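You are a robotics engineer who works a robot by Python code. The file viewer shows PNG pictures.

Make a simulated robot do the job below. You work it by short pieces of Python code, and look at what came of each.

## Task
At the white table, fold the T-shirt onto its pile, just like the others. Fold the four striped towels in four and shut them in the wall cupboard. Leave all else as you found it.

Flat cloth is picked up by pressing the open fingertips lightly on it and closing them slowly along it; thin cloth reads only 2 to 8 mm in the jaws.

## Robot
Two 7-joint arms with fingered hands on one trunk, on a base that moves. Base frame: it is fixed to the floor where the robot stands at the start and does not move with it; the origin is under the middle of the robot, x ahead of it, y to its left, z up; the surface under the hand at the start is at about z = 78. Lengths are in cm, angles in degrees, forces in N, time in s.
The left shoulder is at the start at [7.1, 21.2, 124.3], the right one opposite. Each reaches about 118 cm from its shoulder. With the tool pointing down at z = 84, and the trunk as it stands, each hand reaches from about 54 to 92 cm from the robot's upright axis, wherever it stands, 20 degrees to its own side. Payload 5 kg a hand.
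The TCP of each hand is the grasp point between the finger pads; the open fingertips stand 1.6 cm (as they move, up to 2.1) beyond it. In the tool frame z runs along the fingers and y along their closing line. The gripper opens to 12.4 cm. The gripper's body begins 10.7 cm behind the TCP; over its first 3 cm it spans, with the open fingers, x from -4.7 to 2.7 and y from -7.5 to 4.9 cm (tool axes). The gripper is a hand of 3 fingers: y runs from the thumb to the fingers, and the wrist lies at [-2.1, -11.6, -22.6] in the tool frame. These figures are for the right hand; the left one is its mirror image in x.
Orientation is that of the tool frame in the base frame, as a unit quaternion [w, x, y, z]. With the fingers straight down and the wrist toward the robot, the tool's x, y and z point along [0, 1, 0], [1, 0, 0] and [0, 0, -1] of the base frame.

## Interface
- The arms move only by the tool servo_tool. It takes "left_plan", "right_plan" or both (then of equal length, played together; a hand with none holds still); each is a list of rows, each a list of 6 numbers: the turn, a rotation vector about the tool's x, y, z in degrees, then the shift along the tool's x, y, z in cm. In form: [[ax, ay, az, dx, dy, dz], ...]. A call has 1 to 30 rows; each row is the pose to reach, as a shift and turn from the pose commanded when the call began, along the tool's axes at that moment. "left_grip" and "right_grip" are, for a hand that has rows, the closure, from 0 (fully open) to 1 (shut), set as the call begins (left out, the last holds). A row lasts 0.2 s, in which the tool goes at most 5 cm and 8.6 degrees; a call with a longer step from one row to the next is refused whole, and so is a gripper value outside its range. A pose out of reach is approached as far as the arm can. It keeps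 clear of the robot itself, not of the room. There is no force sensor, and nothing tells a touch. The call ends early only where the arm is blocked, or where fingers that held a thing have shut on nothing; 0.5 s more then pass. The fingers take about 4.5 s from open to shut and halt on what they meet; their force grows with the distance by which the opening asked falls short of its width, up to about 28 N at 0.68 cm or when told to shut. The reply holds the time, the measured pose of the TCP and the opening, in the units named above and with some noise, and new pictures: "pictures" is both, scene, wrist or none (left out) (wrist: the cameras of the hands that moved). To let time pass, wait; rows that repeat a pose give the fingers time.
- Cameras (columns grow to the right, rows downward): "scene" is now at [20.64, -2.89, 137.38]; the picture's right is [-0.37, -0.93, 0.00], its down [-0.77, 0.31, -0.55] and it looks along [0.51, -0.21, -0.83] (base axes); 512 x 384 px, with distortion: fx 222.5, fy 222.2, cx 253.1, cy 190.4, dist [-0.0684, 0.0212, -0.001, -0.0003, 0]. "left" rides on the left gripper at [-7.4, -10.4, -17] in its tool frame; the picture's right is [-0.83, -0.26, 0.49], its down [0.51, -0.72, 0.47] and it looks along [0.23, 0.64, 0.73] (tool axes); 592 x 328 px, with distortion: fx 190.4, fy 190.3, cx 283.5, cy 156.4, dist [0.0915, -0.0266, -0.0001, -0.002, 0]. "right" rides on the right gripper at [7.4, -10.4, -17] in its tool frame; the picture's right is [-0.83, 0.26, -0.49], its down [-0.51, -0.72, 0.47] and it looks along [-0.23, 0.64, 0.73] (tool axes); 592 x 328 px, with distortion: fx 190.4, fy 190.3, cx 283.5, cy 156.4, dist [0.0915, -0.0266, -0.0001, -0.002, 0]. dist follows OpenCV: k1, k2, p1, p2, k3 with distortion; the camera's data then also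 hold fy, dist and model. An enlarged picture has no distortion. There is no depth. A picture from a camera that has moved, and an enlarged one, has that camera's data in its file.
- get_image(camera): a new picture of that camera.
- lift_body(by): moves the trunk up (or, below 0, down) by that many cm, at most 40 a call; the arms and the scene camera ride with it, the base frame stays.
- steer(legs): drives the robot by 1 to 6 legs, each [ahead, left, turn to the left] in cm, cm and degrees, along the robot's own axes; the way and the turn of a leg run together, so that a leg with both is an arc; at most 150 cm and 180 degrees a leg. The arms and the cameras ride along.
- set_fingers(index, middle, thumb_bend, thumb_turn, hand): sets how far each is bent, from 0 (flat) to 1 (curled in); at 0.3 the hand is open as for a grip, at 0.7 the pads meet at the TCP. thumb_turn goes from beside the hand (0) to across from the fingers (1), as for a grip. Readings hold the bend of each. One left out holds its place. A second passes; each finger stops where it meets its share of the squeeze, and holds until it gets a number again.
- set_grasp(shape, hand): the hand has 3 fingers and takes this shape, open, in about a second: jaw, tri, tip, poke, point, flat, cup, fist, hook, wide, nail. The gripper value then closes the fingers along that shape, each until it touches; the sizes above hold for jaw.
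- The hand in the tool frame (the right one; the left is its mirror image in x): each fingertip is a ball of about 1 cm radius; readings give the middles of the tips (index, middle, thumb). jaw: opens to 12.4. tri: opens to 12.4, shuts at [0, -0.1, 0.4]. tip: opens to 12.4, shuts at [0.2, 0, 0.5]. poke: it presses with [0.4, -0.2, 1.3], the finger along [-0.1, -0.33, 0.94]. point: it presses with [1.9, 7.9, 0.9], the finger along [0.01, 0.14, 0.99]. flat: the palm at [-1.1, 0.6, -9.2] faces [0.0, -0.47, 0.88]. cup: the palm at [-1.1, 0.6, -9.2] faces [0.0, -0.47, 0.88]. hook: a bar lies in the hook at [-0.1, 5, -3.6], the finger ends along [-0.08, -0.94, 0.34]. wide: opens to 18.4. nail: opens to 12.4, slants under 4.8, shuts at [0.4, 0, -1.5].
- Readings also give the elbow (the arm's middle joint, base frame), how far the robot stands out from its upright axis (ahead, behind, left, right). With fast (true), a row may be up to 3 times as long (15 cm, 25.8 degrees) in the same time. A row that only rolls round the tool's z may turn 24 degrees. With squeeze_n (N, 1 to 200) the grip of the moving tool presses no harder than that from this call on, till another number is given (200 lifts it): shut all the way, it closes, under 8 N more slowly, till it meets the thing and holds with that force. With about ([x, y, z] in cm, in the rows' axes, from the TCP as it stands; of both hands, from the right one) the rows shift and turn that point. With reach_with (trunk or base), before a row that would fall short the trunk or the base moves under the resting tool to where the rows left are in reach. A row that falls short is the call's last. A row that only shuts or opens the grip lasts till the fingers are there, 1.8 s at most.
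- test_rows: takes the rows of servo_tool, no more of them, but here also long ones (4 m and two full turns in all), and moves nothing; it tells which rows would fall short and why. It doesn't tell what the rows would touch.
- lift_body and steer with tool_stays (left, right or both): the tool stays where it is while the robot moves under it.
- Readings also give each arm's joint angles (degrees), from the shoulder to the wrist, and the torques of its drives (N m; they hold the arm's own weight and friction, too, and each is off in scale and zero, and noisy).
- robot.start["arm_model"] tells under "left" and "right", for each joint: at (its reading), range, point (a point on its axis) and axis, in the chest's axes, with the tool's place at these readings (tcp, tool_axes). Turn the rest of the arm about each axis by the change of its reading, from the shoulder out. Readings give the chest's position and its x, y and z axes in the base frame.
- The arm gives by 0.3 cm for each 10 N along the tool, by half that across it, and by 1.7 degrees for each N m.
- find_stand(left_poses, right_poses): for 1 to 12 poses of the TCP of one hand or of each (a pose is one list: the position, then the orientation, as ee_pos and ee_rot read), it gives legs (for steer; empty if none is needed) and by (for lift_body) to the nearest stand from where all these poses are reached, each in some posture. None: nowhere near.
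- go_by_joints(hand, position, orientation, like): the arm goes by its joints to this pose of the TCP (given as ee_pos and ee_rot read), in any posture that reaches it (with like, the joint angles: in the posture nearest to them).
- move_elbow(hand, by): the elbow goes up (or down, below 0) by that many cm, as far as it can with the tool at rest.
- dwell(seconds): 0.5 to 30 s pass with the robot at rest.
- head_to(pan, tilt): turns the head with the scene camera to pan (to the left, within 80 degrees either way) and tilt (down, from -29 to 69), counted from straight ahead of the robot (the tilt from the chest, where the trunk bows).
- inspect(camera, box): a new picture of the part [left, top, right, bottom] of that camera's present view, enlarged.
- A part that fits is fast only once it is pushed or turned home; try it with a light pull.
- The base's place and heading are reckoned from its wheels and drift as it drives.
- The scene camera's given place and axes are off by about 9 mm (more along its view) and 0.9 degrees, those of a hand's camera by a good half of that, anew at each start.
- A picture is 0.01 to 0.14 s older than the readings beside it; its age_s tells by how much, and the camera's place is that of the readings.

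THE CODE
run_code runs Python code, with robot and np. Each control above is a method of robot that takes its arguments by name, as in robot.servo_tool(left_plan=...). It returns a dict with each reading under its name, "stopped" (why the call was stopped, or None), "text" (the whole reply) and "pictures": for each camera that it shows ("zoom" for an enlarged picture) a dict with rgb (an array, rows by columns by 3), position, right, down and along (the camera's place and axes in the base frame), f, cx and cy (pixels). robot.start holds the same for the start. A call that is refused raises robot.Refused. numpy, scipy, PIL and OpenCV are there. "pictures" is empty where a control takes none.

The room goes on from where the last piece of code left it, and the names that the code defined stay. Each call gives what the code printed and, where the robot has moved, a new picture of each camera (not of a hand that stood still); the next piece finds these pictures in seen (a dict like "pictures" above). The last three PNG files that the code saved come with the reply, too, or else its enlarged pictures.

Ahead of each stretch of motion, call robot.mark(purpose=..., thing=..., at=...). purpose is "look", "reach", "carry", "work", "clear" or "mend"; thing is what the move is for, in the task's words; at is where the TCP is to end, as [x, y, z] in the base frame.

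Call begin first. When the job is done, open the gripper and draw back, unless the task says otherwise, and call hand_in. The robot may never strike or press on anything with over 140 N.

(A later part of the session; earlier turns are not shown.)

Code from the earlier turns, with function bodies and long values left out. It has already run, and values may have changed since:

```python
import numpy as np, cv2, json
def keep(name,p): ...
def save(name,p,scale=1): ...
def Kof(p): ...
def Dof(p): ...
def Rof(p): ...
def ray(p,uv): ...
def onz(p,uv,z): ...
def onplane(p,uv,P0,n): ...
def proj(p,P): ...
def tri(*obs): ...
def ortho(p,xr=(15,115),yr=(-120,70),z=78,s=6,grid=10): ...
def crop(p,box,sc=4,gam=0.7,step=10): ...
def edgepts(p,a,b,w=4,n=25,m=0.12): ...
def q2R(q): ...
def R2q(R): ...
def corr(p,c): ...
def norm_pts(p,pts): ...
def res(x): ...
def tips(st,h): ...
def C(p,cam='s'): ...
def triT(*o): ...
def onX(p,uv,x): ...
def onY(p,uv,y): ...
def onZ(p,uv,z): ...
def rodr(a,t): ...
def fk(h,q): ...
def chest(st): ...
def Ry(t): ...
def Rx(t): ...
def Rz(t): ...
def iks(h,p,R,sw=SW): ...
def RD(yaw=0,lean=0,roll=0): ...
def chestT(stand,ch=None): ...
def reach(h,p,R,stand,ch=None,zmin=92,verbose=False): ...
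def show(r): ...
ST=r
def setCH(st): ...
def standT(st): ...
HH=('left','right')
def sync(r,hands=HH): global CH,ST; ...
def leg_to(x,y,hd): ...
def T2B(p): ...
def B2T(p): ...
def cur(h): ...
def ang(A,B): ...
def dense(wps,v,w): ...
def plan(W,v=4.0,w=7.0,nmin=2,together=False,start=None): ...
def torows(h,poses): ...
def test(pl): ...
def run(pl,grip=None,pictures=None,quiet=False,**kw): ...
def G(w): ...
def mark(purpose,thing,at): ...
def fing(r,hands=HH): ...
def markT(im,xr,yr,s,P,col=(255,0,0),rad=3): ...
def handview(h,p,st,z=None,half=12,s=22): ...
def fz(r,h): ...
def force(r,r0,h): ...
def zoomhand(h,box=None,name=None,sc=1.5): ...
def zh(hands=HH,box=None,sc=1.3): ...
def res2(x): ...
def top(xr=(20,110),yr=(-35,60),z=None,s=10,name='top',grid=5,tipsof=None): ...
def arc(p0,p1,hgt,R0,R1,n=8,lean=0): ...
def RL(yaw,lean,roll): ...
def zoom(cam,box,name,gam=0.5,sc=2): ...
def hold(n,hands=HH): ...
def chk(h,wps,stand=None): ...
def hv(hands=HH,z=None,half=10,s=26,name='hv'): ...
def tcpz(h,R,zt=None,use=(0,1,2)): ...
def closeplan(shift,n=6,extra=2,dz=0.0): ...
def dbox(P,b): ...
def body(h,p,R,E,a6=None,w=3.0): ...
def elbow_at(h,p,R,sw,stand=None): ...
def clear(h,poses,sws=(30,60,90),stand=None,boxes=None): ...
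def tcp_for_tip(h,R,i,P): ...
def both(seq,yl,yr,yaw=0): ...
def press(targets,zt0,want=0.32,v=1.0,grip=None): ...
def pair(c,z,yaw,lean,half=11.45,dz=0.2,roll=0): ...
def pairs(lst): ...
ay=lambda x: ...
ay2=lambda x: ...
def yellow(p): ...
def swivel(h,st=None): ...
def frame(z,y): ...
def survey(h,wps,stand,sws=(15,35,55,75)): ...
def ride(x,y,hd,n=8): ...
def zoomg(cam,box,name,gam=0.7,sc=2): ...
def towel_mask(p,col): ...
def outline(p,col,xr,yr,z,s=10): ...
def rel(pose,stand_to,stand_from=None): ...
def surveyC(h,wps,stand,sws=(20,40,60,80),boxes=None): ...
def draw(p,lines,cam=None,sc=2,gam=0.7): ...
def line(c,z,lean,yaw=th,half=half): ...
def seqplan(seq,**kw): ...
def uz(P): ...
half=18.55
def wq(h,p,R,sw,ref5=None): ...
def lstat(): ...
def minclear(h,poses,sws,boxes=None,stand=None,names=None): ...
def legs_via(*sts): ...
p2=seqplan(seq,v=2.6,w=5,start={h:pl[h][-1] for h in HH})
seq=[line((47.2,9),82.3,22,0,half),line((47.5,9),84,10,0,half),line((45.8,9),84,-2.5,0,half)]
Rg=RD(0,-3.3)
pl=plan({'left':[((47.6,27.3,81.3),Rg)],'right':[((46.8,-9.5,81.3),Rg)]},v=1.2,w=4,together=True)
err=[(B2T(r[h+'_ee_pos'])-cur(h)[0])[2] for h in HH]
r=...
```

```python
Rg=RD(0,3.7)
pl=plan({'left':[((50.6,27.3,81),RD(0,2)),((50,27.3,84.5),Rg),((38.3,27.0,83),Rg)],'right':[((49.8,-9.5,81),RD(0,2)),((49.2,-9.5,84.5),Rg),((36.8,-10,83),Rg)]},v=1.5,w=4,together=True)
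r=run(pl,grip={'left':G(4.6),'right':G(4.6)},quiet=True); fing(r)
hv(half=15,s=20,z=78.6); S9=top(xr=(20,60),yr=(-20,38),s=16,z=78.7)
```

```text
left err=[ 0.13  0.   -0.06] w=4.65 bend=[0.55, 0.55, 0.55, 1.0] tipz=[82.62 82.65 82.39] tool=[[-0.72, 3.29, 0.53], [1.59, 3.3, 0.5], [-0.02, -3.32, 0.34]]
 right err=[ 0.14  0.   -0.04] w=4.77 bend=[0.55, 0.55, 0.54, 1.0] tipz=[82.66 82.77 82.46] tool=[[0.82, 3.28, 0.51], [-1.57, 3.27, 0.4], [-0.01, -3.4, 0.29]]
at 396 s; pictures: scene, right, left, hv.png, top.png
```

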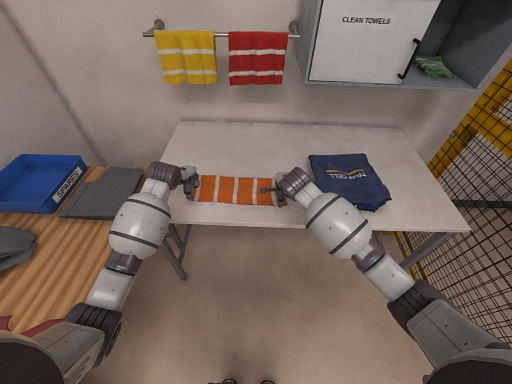

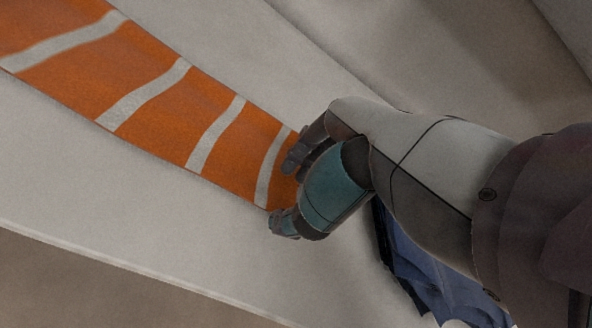

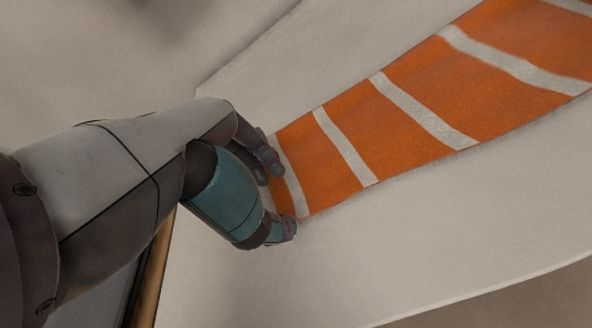

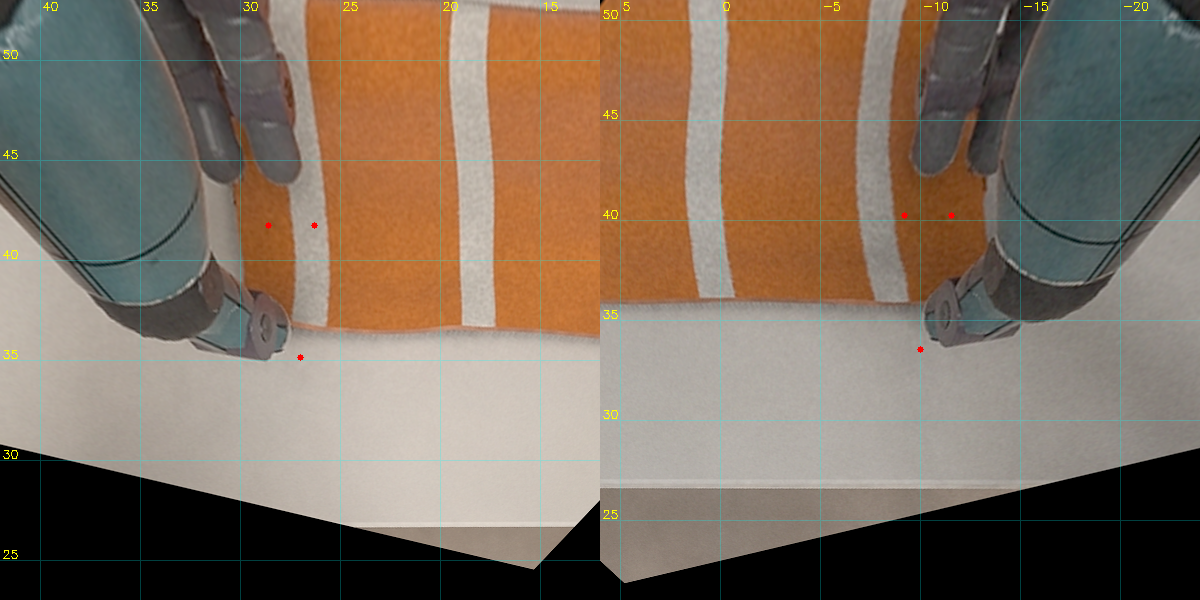

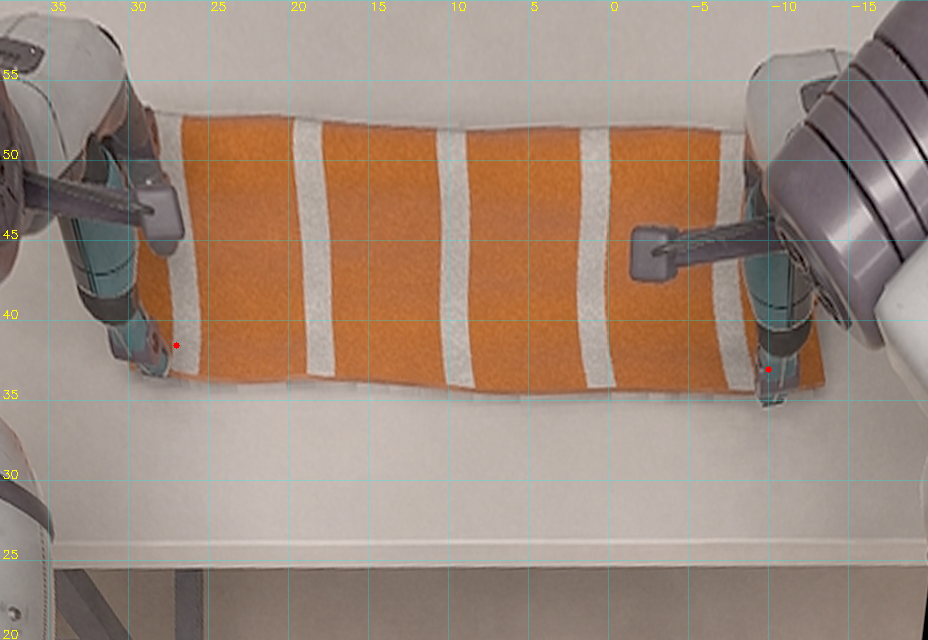

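```python
r=press({'left':((38.0,26.9),Rg),'right':((37.15,-9.9),Rg)},{'left':78.95,'right':79.2},v=1.3)
err=[(B2T(r[h+'_ee_pos'])-cur(h)[0])[2] for h in HH]
if all(0.1<e<0.6 for e in err):
    r=run(closeplan({'left':1.2,'right':1.2},n=8,extra=3),grip={'left':1,'right':1},quiet=True); fing(r)
zh(); S9=top(xr=(20,60),yr=(-20,38),s=16,z=78.7)
```

```text
tip heights [-0.32 -0.29 -0.55]
  tip heights [-0.3  -0.19 -0.51]
 left err=[-0.06 -0.08  0.51] w=4.65 bend=[0.55, 0.55, 0.55, 1.0] tipz=[79.58 79.6  79.35] tool=[[-0.72, 3.29, 0.53], [1.59, 3.3, 0.5], [0.11, -3.33, 0.34]]
 right err=[-0.03 -0.    0.53] w=4.74 bend=[0.55, 0.55, 0.54, 1.0] tipz=[79.81 79.82 79.65] tool=[[0.82, 3.28, 0.51], [-1.54, 3.3, 0.5], [-0.01, -3.4, 0.29]]
 left err=[ 0.1  -0.01  0.53] w=0.0 bend=[0.7, 0.71, 0.67, 1.0] tipz=[79.49 79.57 79.48] tool=[[-0.88, 0.17, 0.44], [1.51, 0.24, 0.37], [0.19, -1.63, 0.33]]
 right err=[0.07 0.11 0.49] w=0.0 bend=[0.71, 0.71, 0.65, 1.0] tipz=[79.61 79.69 79.63] tool=[[0.79, 0.2, 0.49], [-1.64, 0.31, 0.42], [-0.05, -1.8, 0.34]]
at 400 s; pictures: scene, right, left, zh.png, top.png
```

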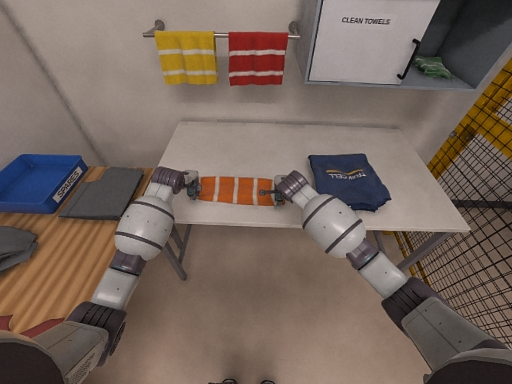

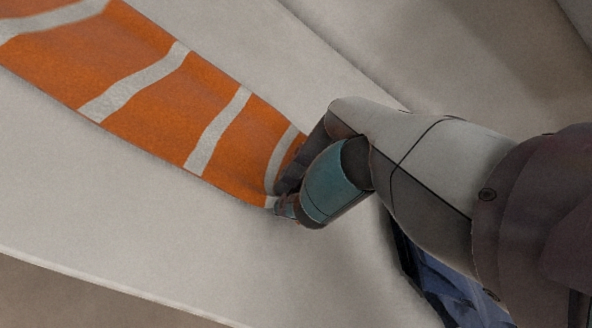

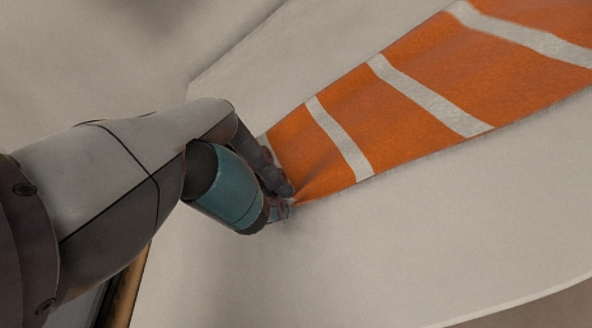

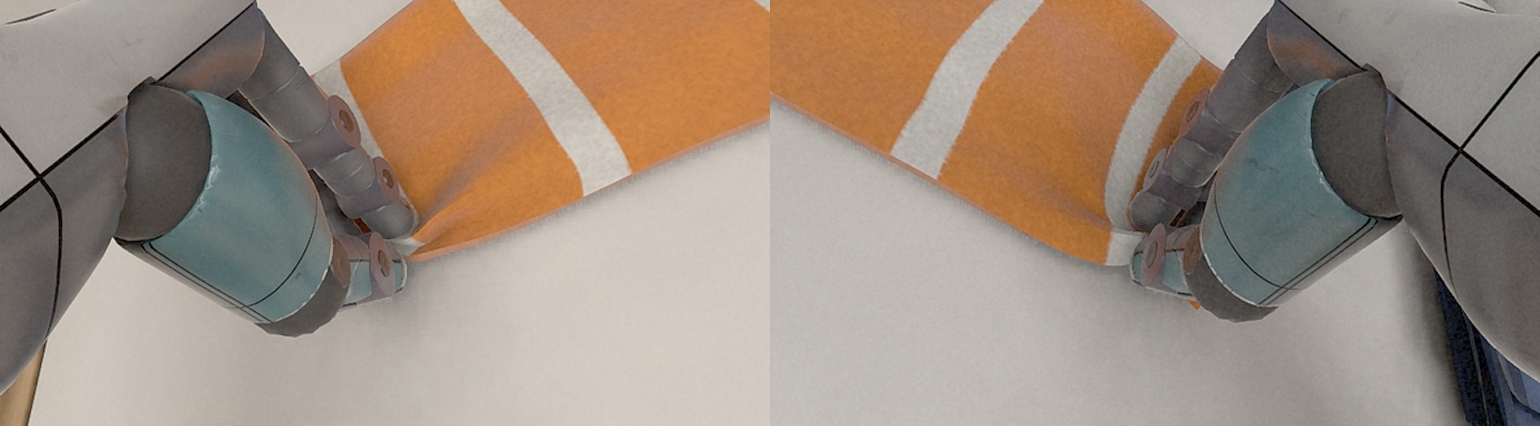

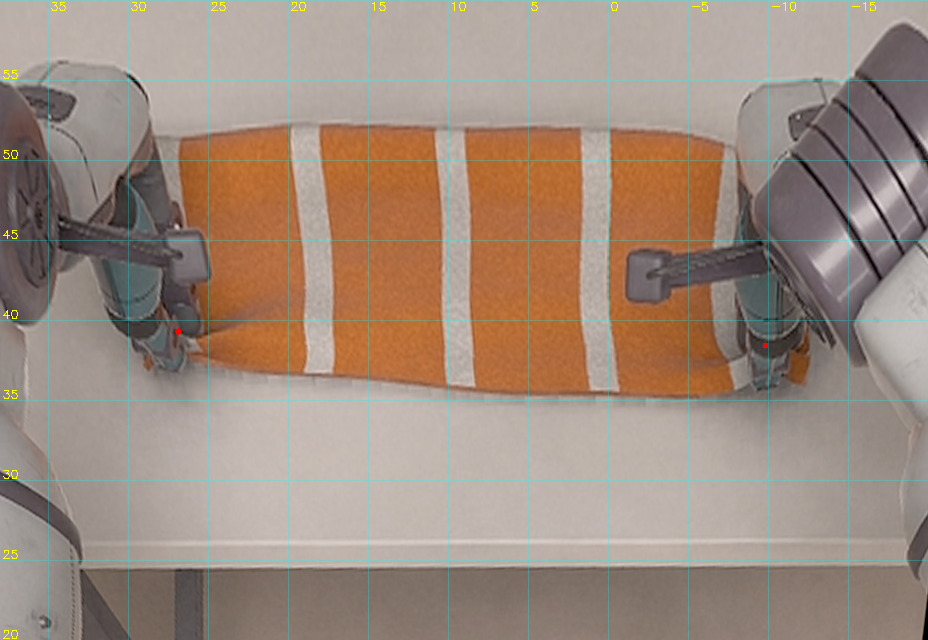

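```python
pL0,pR0=cur('left')[0].copy(),cur('right')[0].copy()
def off(dx,z,lean,dy=0): return {'left':(np.array([pL0[0]+dx,pL0[1]+dy,z]),RD(0,lean)),'right':(np.array([pR0[0]+dx,pR0[1]-dy,z]),RD(0,lean))}
pl=seqplan([off(1.5,84,10,0.2),off(6,88.5,18,0.4),off(13,90,22,0.4)],v=2,w=4); r=run(pl,quiet=True); fing(r)
zh(); S9=top(xr=(25,65),yr=(-20,38),s=16,z=78.5)
```

```text
left err=[ 0.11 -0.04 -0.1 ] w=0.0 bend=[0.7, 0.71, 0.67, 1.0] tipz=[89.56 89.56 89.11] tool=[[-0.88, 0.17, 0.44], [1.43, 0.31, 0.48], [0.19, -1.43, 0.27]]
 right err=[ 0.12 -0.04 -0.09] w=0.0 bend=[0.7, 0.72, 0.66, 1.0] tipz=[89.58 89.47 88.93] tool=[[0.9, 0.16, 0.42], [-1.62, -0.05, 0.45], [0.02, -1.74, 0.36]]
at 403 s; pictures: scene, right, left, zh.png, top.png
```

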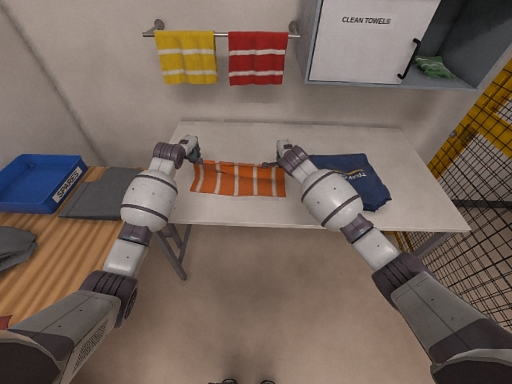

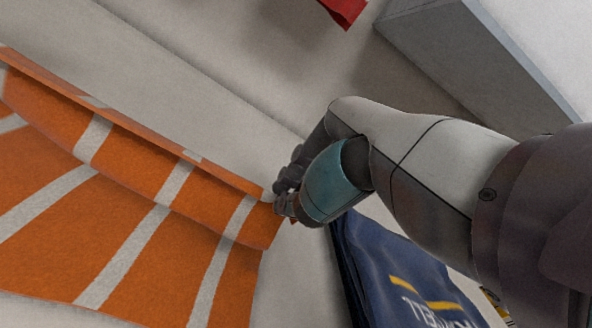

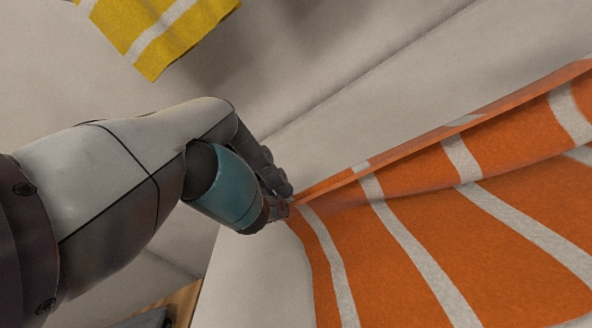

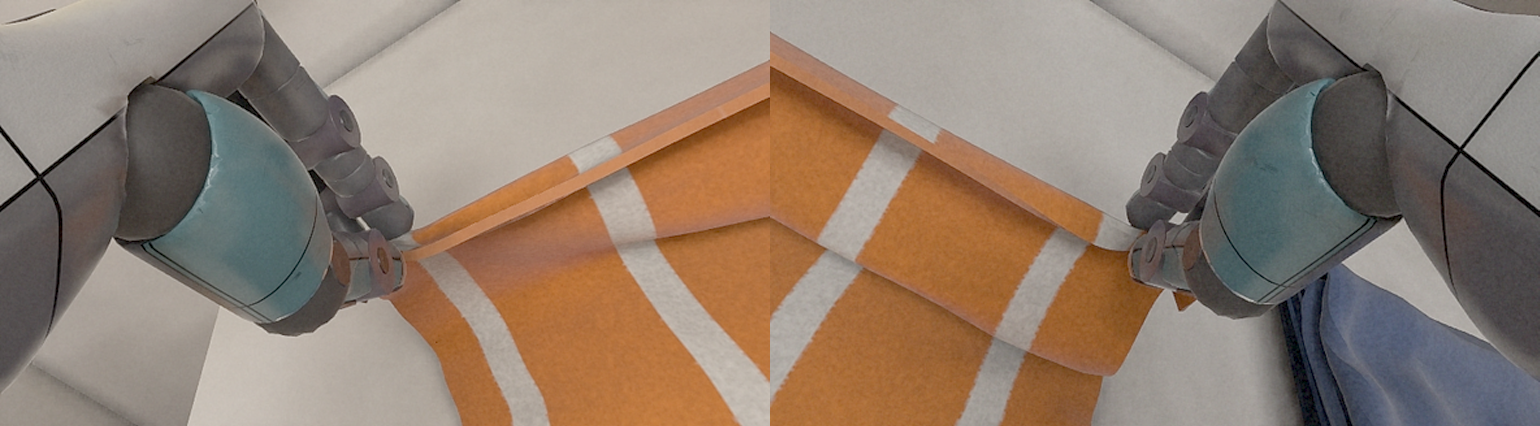

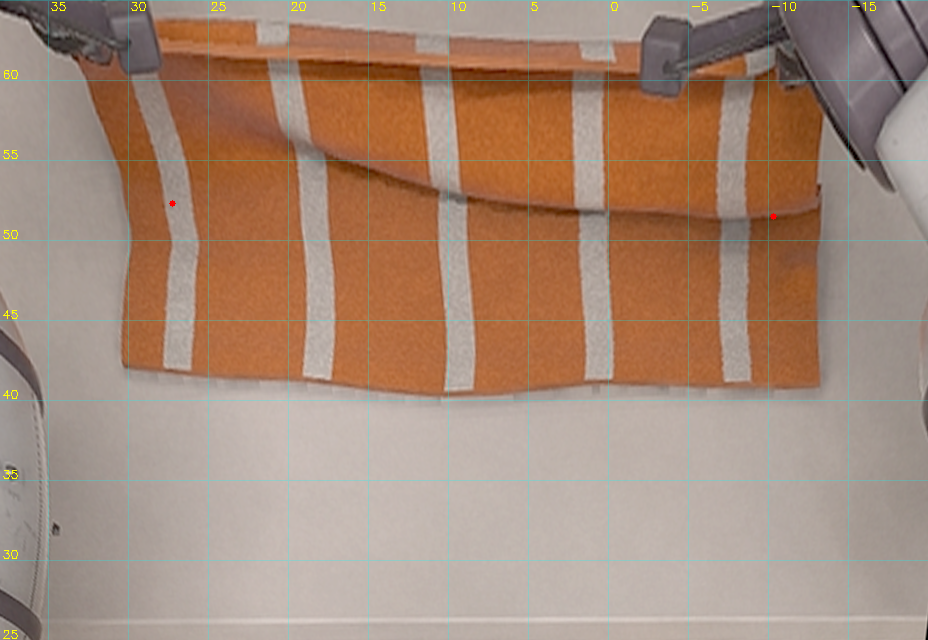

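```python
pl=seqplan([off(18,90,22,0.4),off(24,87.5,22,0.4)],v=2.2,w=4); r=run(pl,quiet=True); fing(r)
zh(box=[0,60,592,328],sc=1.0) if False else None
S9=top(xr=(25,75),yr=(-20,38),s=14,z=78.5)
```

```text
left err=[ 0.05 -0.03 -0.09] w=0.0 bend=[0.7, 0.71, 0.67, 1.0] tipz=[87.07 87.08 86.62] tool=[[-0.88, 0.17, 0.44], [1.43, 0.31, 0.48], [0.19, -1.43, 0.27]]
 right err=[ 0.07  0.02 -0.1 ] w=0.0 bend=[0.7, 0.72, 0.66, 1.0] tipz=[87.07 86.96 86.42] tool=[[0.9, 0.16, 0.42], [-1.62, -0.05, 0.45], [0.02, -1.74, 0.36]]
at 405 s; pictures: scene, right, left, top.png
```

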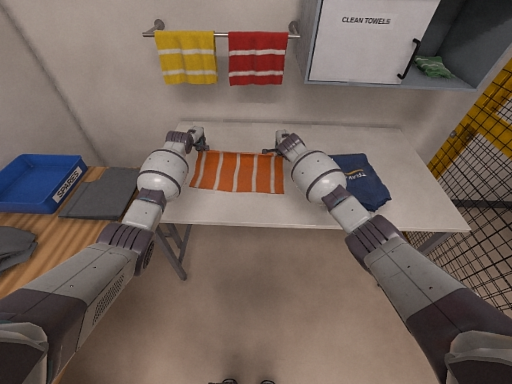

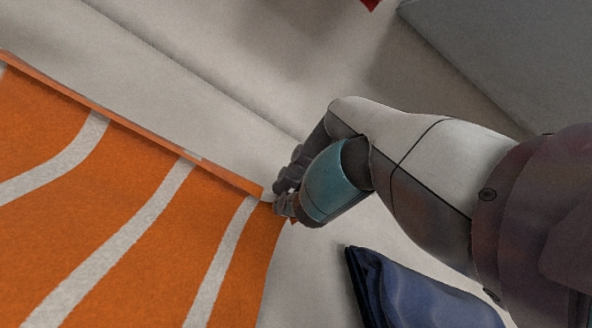

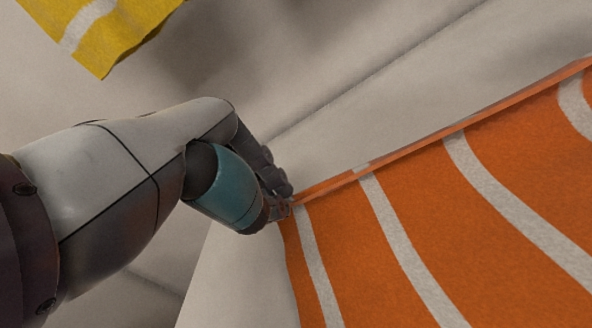

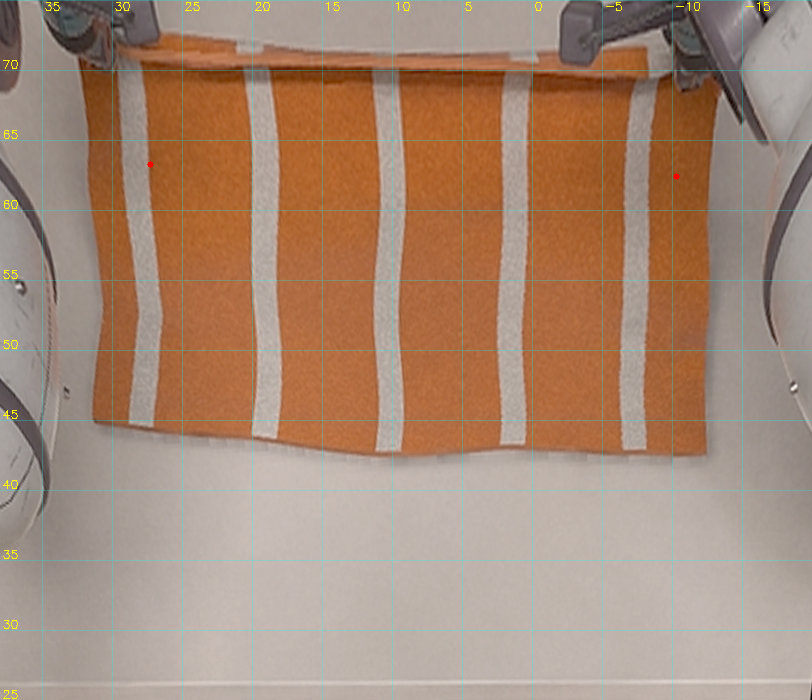

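```python
def xy2(xl,xr,z,lean): return {'left':(np.array([xl,27.3,z]),RD(0,lean)),'right':(np.array([xr,-10.2,z]),RD(0,lean))}
pl=seqplan([xy2(59,57.5,87.5,25),xy2(53,51.2,85.5,28),xy2(48.8,46.8,82.6,28),xy2(47.3,45.3,81.7,26)],v=1.8,w=4); r=run(pl,quiet=True); fing(r)
zh(); S9=top(xr=(30,70),yr=(-20,38),s=16,z=79)
```

```text
left err=[ 0.14 -0.01 -0.14] w=0.0 bend=[0.7, 0.71, 0.67, 1.0] tipz=[81.24 81.26 80.69] tool=[[-0.88, 0.17, 0.44], [1.43, 0.31, 0.48], [0.19, -1.43, 0.27]]
 right err=[ 0.15 -0.05 -0.06] w=0.0 bend=[0.7, 0.72, 0.66, 1.0] tipz=[81.24 81.21 80.55] tool=[[0.9, 0.21, 0.55], [-1.62, -0.05, 0.45], [0.02, -1.74, 0.36]]
at 408 s; pictures: scene, right, left, zh.png, top.png
```

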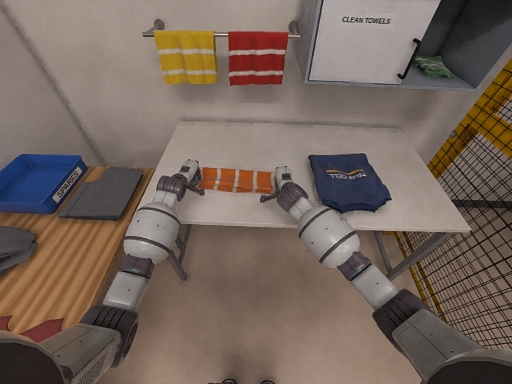

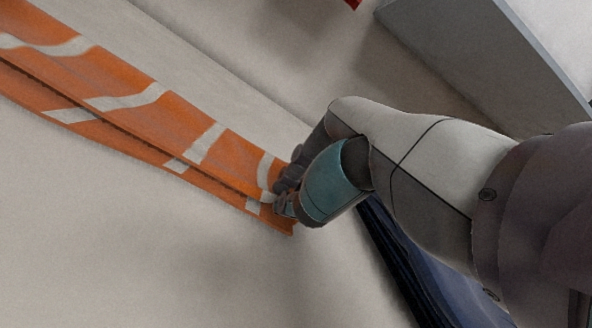

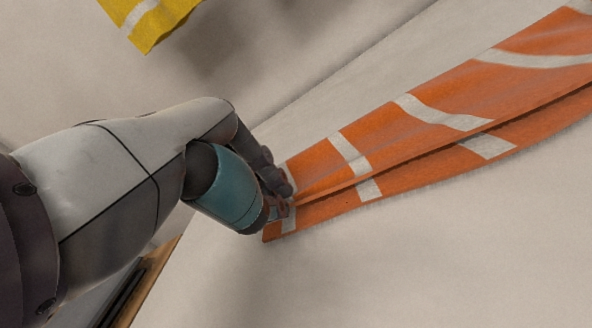

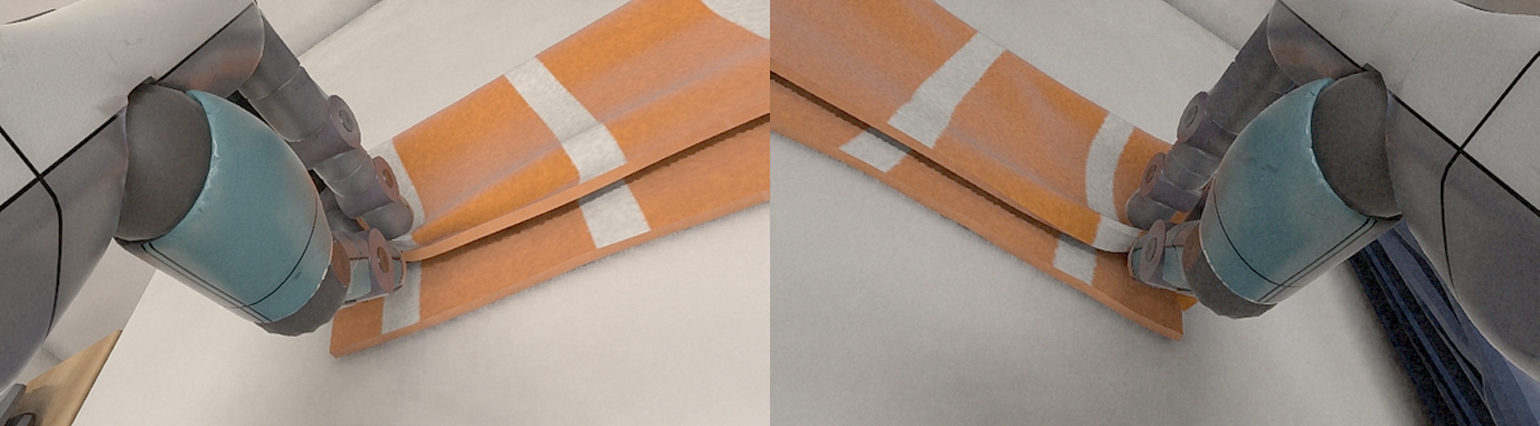

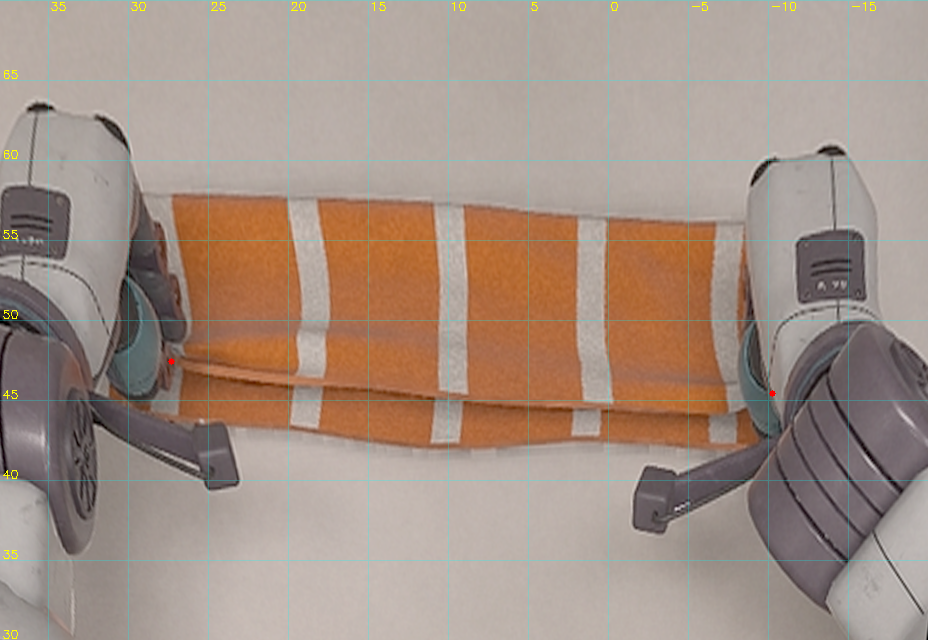

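```python
pl=seqplan([xy2(46.3,44.7,81.7,26)],v=0.6,w=4); r=run(pl,quiet=True)
mark('clear','orange striped towel',(43.5,-10.2,85))
pl=seqplan([xy2(45.3,43.7,81.8,26),xy2(44.3,42.7,82.3,26)],v=0.35,w=4); r=run(pl,grip={'left':G(4),'right':G(4)},quiet=True); fing(r)
zh(); S9=top(xr=(30,70),yr=(-20,38),s=16,z=79)
```

```text
left err=[ 0.13 -0.11  0.  ] w=4.14 bend=[0.57, 0.57, 0.56, 1.0] tipz=[83.15 83.2  80.66] tool=[[-0.89, 3.02, 0.53], [1.63, 3.06, 0.49], [-0.03, -3.08, 0.32]]
 right err=[ 0.16 -0.05 -0.15] w=4.08 bend=[0.58, 0.57, 0.58, 1.0] tipz=[83.14 83.03 80.49] tool=[[0.86, 2.96, 0.34], [-1.59, 3.03, 0.49], [-0.05, -3.13, 0.32]]
at 411 s; pictures: scene, right, left, zh.png, top.png
```

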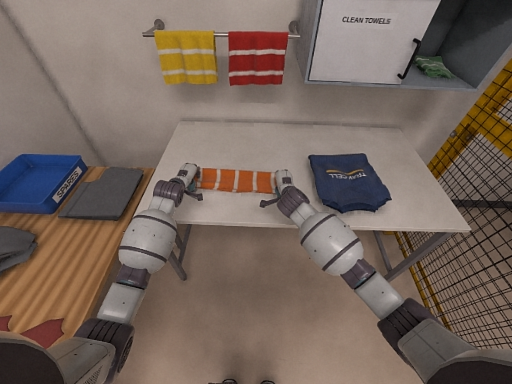

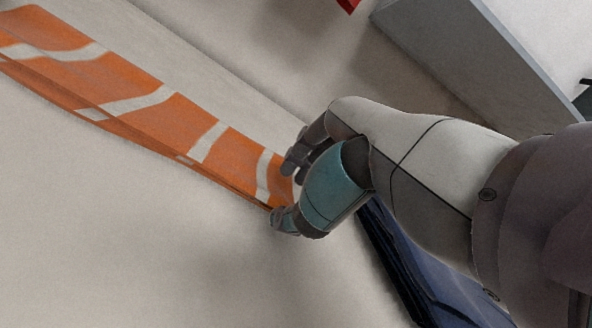

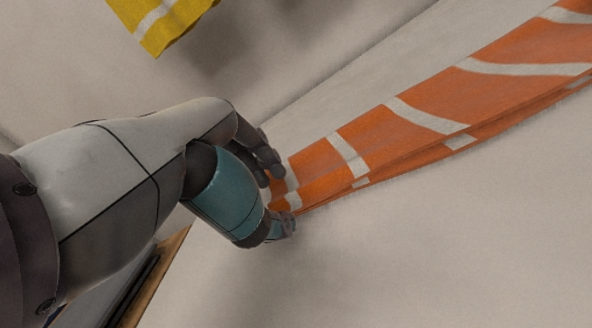

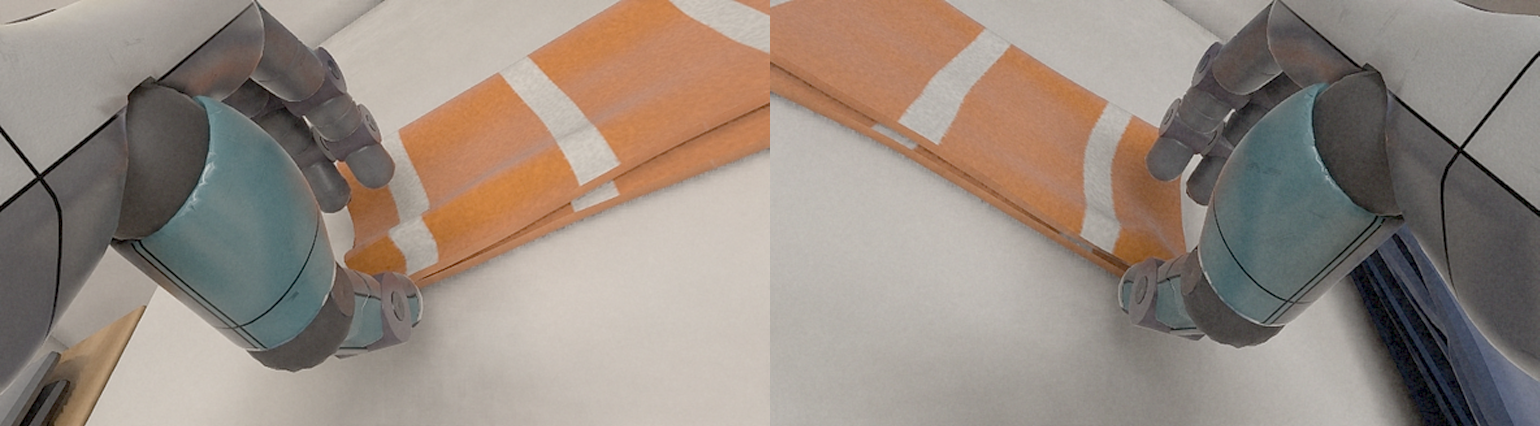

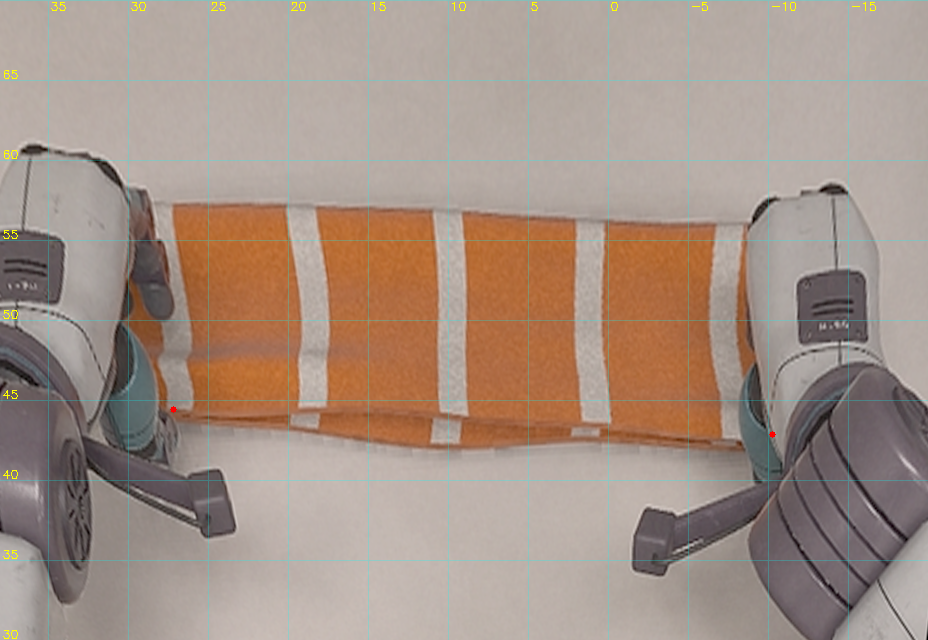

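```python
S2=(-17,-4,0); R2=RD(88.5,1.5); c2=np.array([49.8,8.7,0])
survey('right',[((c2[0],c2[1],80),R2),((48,2,103),RD(50,20))],S2,(20,50,80))
mark('reach','orange striped towel',(c2[0],c2[1],80))
preR=rel(((c2[0]-1,c2[1],87),R2),S2); print(preR[0])
pl=plan({'right':[(cur('right')[0]+[-1,0,5],RD(5,24)),((37,0,89),RD(48,12)),preR],'left':[(cur('left')[0]+[-1,0.5,5.5],RD(0,27)),((35,35,94),RD(0,30)),((27,39,98),RD(0,32))]},v=3.5,w=7.5,together=True)
print(len(pl['left']),'every row' in test(pl)['text']); clear('right',pl['right'],(20,50,80))
r=run(pl,grip={'right':G(6)},quiet=True)
lg=ride(*S2); r=robot.steer(legs=[lg]); sync(r); show(r); print(standT(ST),swivel('left'),swivel('right'))
hv(['right'],half=14,s=26,z=79.3); S9=top(xr=(30,70),yr=(-20,38),s=16,z=79)
```

```text
r [50.  9. 80.]  | 20: m28 E[ 14. -27. 100.] pil10 | 50: m38 E[ 20. -34. 107.] pil12 | 80: m41 E[ 26. -36. 118.] pil16
   r [ 48   2 103]  | 20: m32 E[  7. -35.  97.] pil16 | 50: m32 E[ 14. -49. 108.] pil19 | 80: m32 E[ 20. -54. 125.] cup23
[31.31 13.43 87.  ]
15 rows; every row is in reach
left fingertips at the last pose, as now bent (base frame): [[39.6, 27.8, 99.1], [40.3, 30.2, 99.1], [34.8, 30.2, 96.1]]
right fingertips at the last pose, as now bent (base frame): [[34.0, 7.0, 86.6], [36.3, 6.2, 86.5], [33.0, 0.9, 86.5]]
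15 True
right {}
left ends at [45. 34. 98.]
right ends at [49.  9. 87.]
{('right', 'table'): (7.0, np.float64(1.0))}
t=417.1 stopped=None base=[-17.47, 1.35, -16.5] chest=[-18.94, 1.49, 137.6] bow=8.5 travel=[-55.6, 0.7]
 left: T[44.53 33.88 97.99] w=4.14 elbowT[-19.  43.  97.] q=[0.5, 31.7, 7.2, 122.0, 20.2, -45.0, 14.8] tq=[13.27, 21.19, 9.93, 18.07, -0.23, 1.58, 0.38]
 right: T[48.63  8.31 86.96] w=5.91 elbowT[ 23. -38. 113.] q=[65.4, 19.9, -73.6, 78.9, 82.9, -56.4, -40.8] tq=[37.71, -1.43, 16.47, 8.98, 1.09, 0.52, -0.04]
(np.float64(-17.121095686744763), np.float64(-3.7271279137332924), np.float64(0.1999999999999993)) 50.0 60.0
at 417 s; pictures: scene, right, left, hv.png, top.png
```

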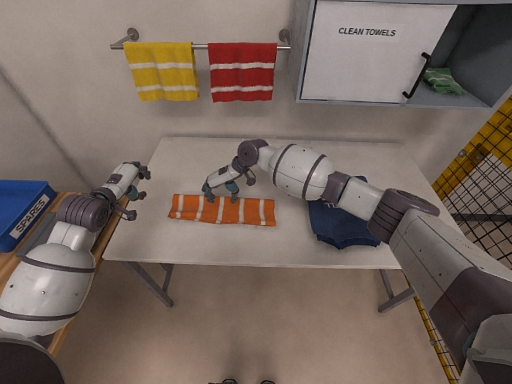

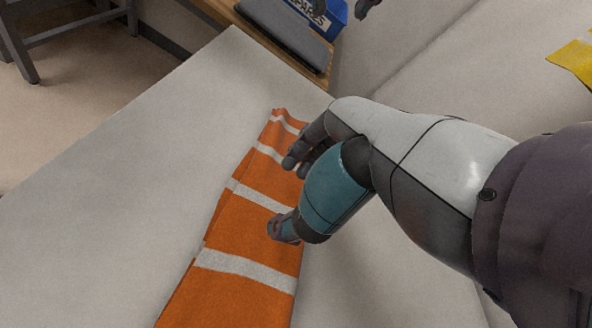

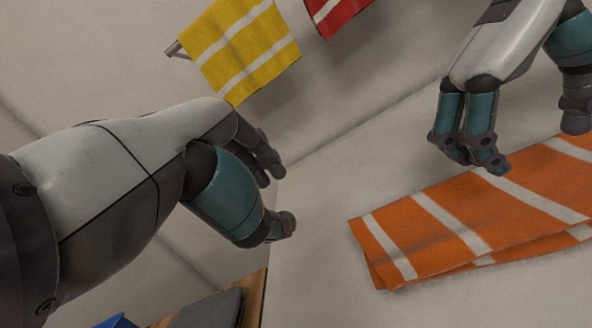

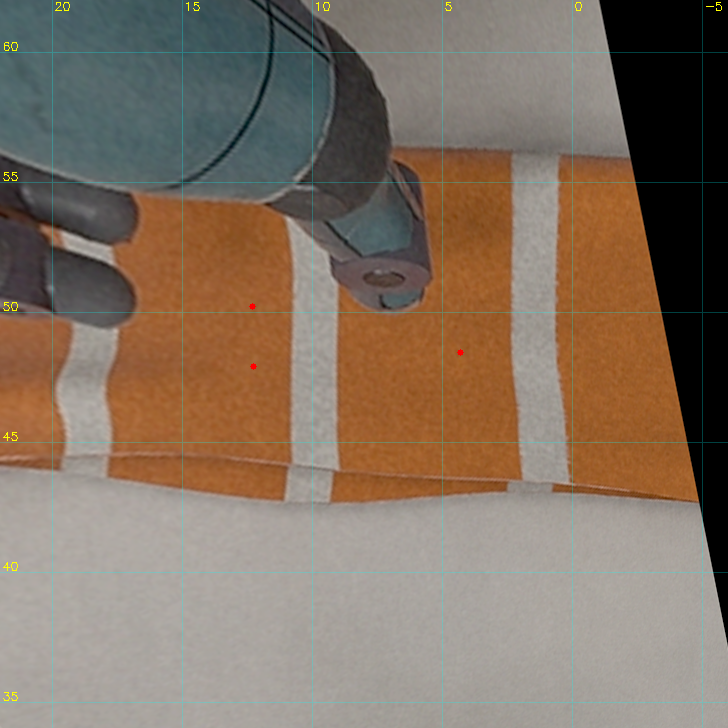

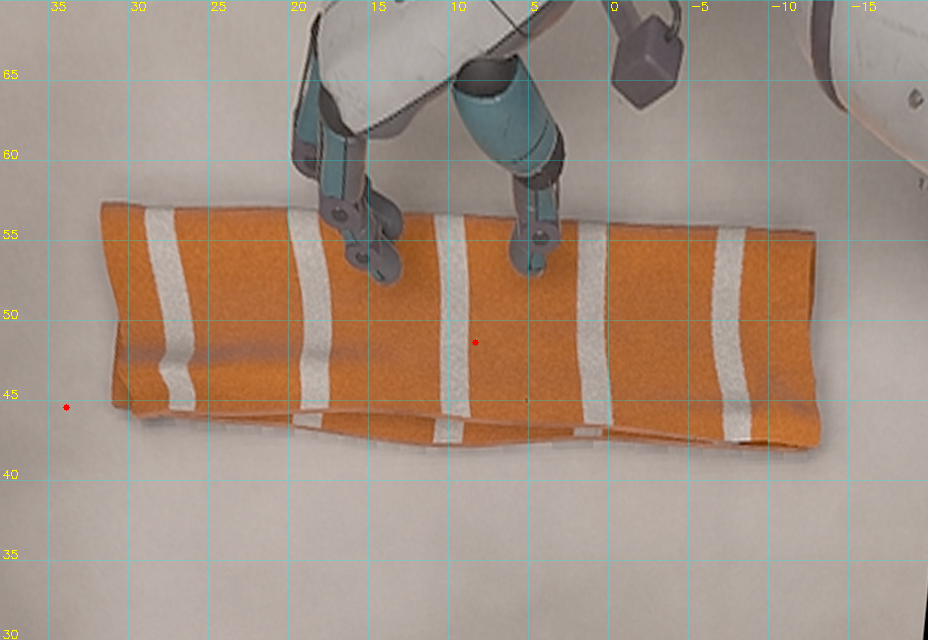

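```python
pl=plan({'right':[((49.6,8.5,82),R2)]},v=2.5); r=run(pl,quiet=True)
r=press({'right':((49.6,8.5),R2)},{'right':79.75},v=1.0)
e=(B2T(r['right_ee_pos'])-cur('right')[0])[2]
if 0.2<e<0.6:
    mark('work','orange striped towel',(48,4,104))
    r=run(hold(13,['right']),grip={'right':1},quiet=True); fing(r,['right'])
zh(['right']); S9=top(xr=(30,70),yr=(-20,38),s=16,z=79)
```

```text
tip heights [-0.37 -0.42 -0.47]
 right err=[ 0.04 -0.02  0.3 ] w=5.94 bend=[0.51, 0.51, 0.5, 1.0] tipz=[80.07 80.17 80.16] tool=[[0.85, 3.93, 0.53], [-1.55, 3.9, 0.43], [-0.04, -4.16, 0.23]]
 right err=[0.02 0.04 0.46] w=0.0 bend=[0.71, 0.7, 0.68, 1.0] tipz=[80.15 80.16 80.16] tool=[[0.81, 0.46, 0.52], [-1.46, 0.74, 0.52], [-0.25, -1.52, 0.46]]
at 425 s; pictures: scene, right, zh.png, top.png
```

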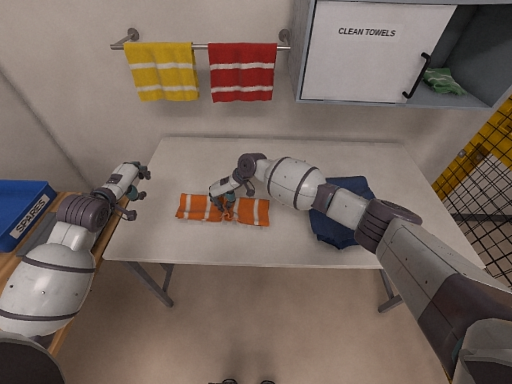

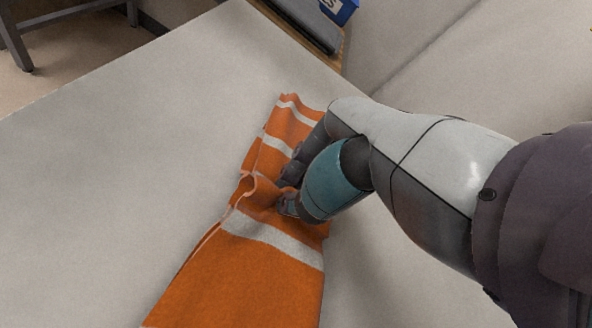

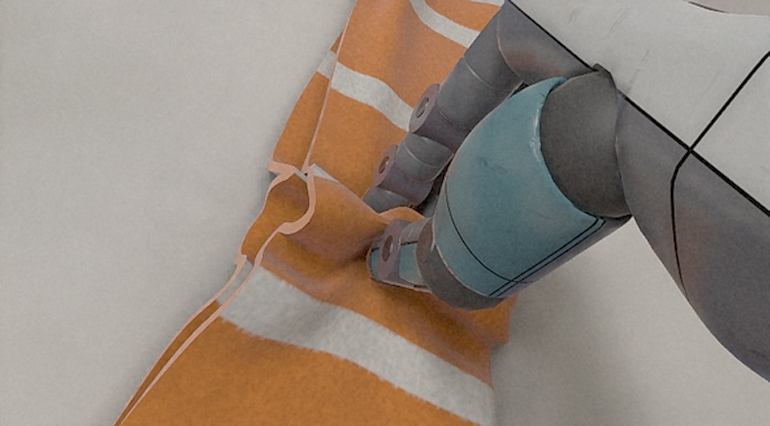

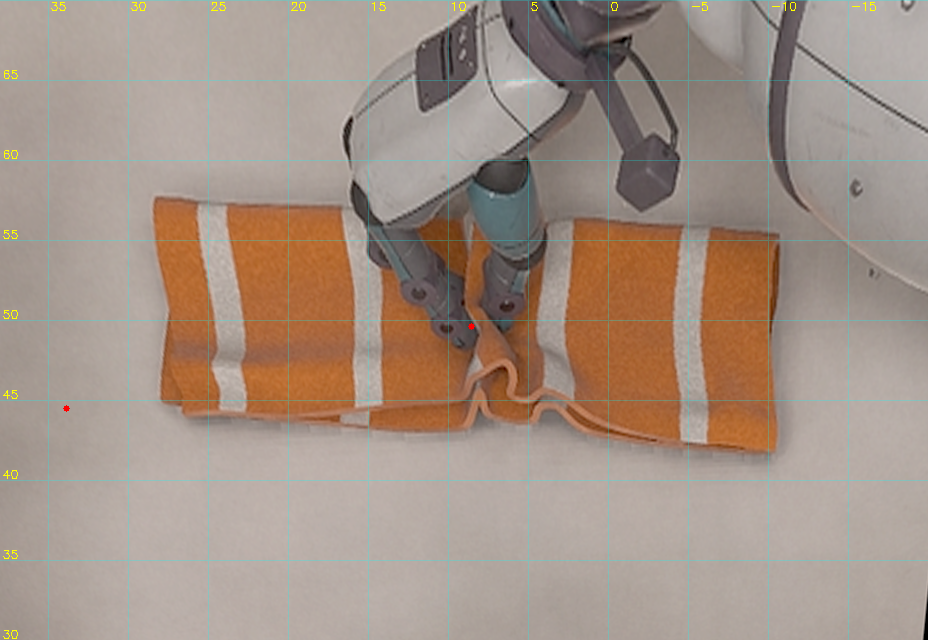

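```python
pl=plan({'right':[((49.6,8.3,89),RD(88.5,5))]},v=1.8,w=4); r=run(pl,quiet=True); fing(r,['right'])
zoomg('scene',[165,140,285,235],'z1'); zh(['right'])
```

```text
right err=[ 0.03 -0.02  0.04] w=0.0 bend=[0.71, 0.7, 0.68, 1.0] tipz=[88.56 88.47 88.57] tool=[[0.81, 0.46, 0.52], [-1.57, 0.64, 0.62], [-0.42, -1.52, 0.34]]
at 427 s; pictures: scene, right, z1.png, zh.png
```

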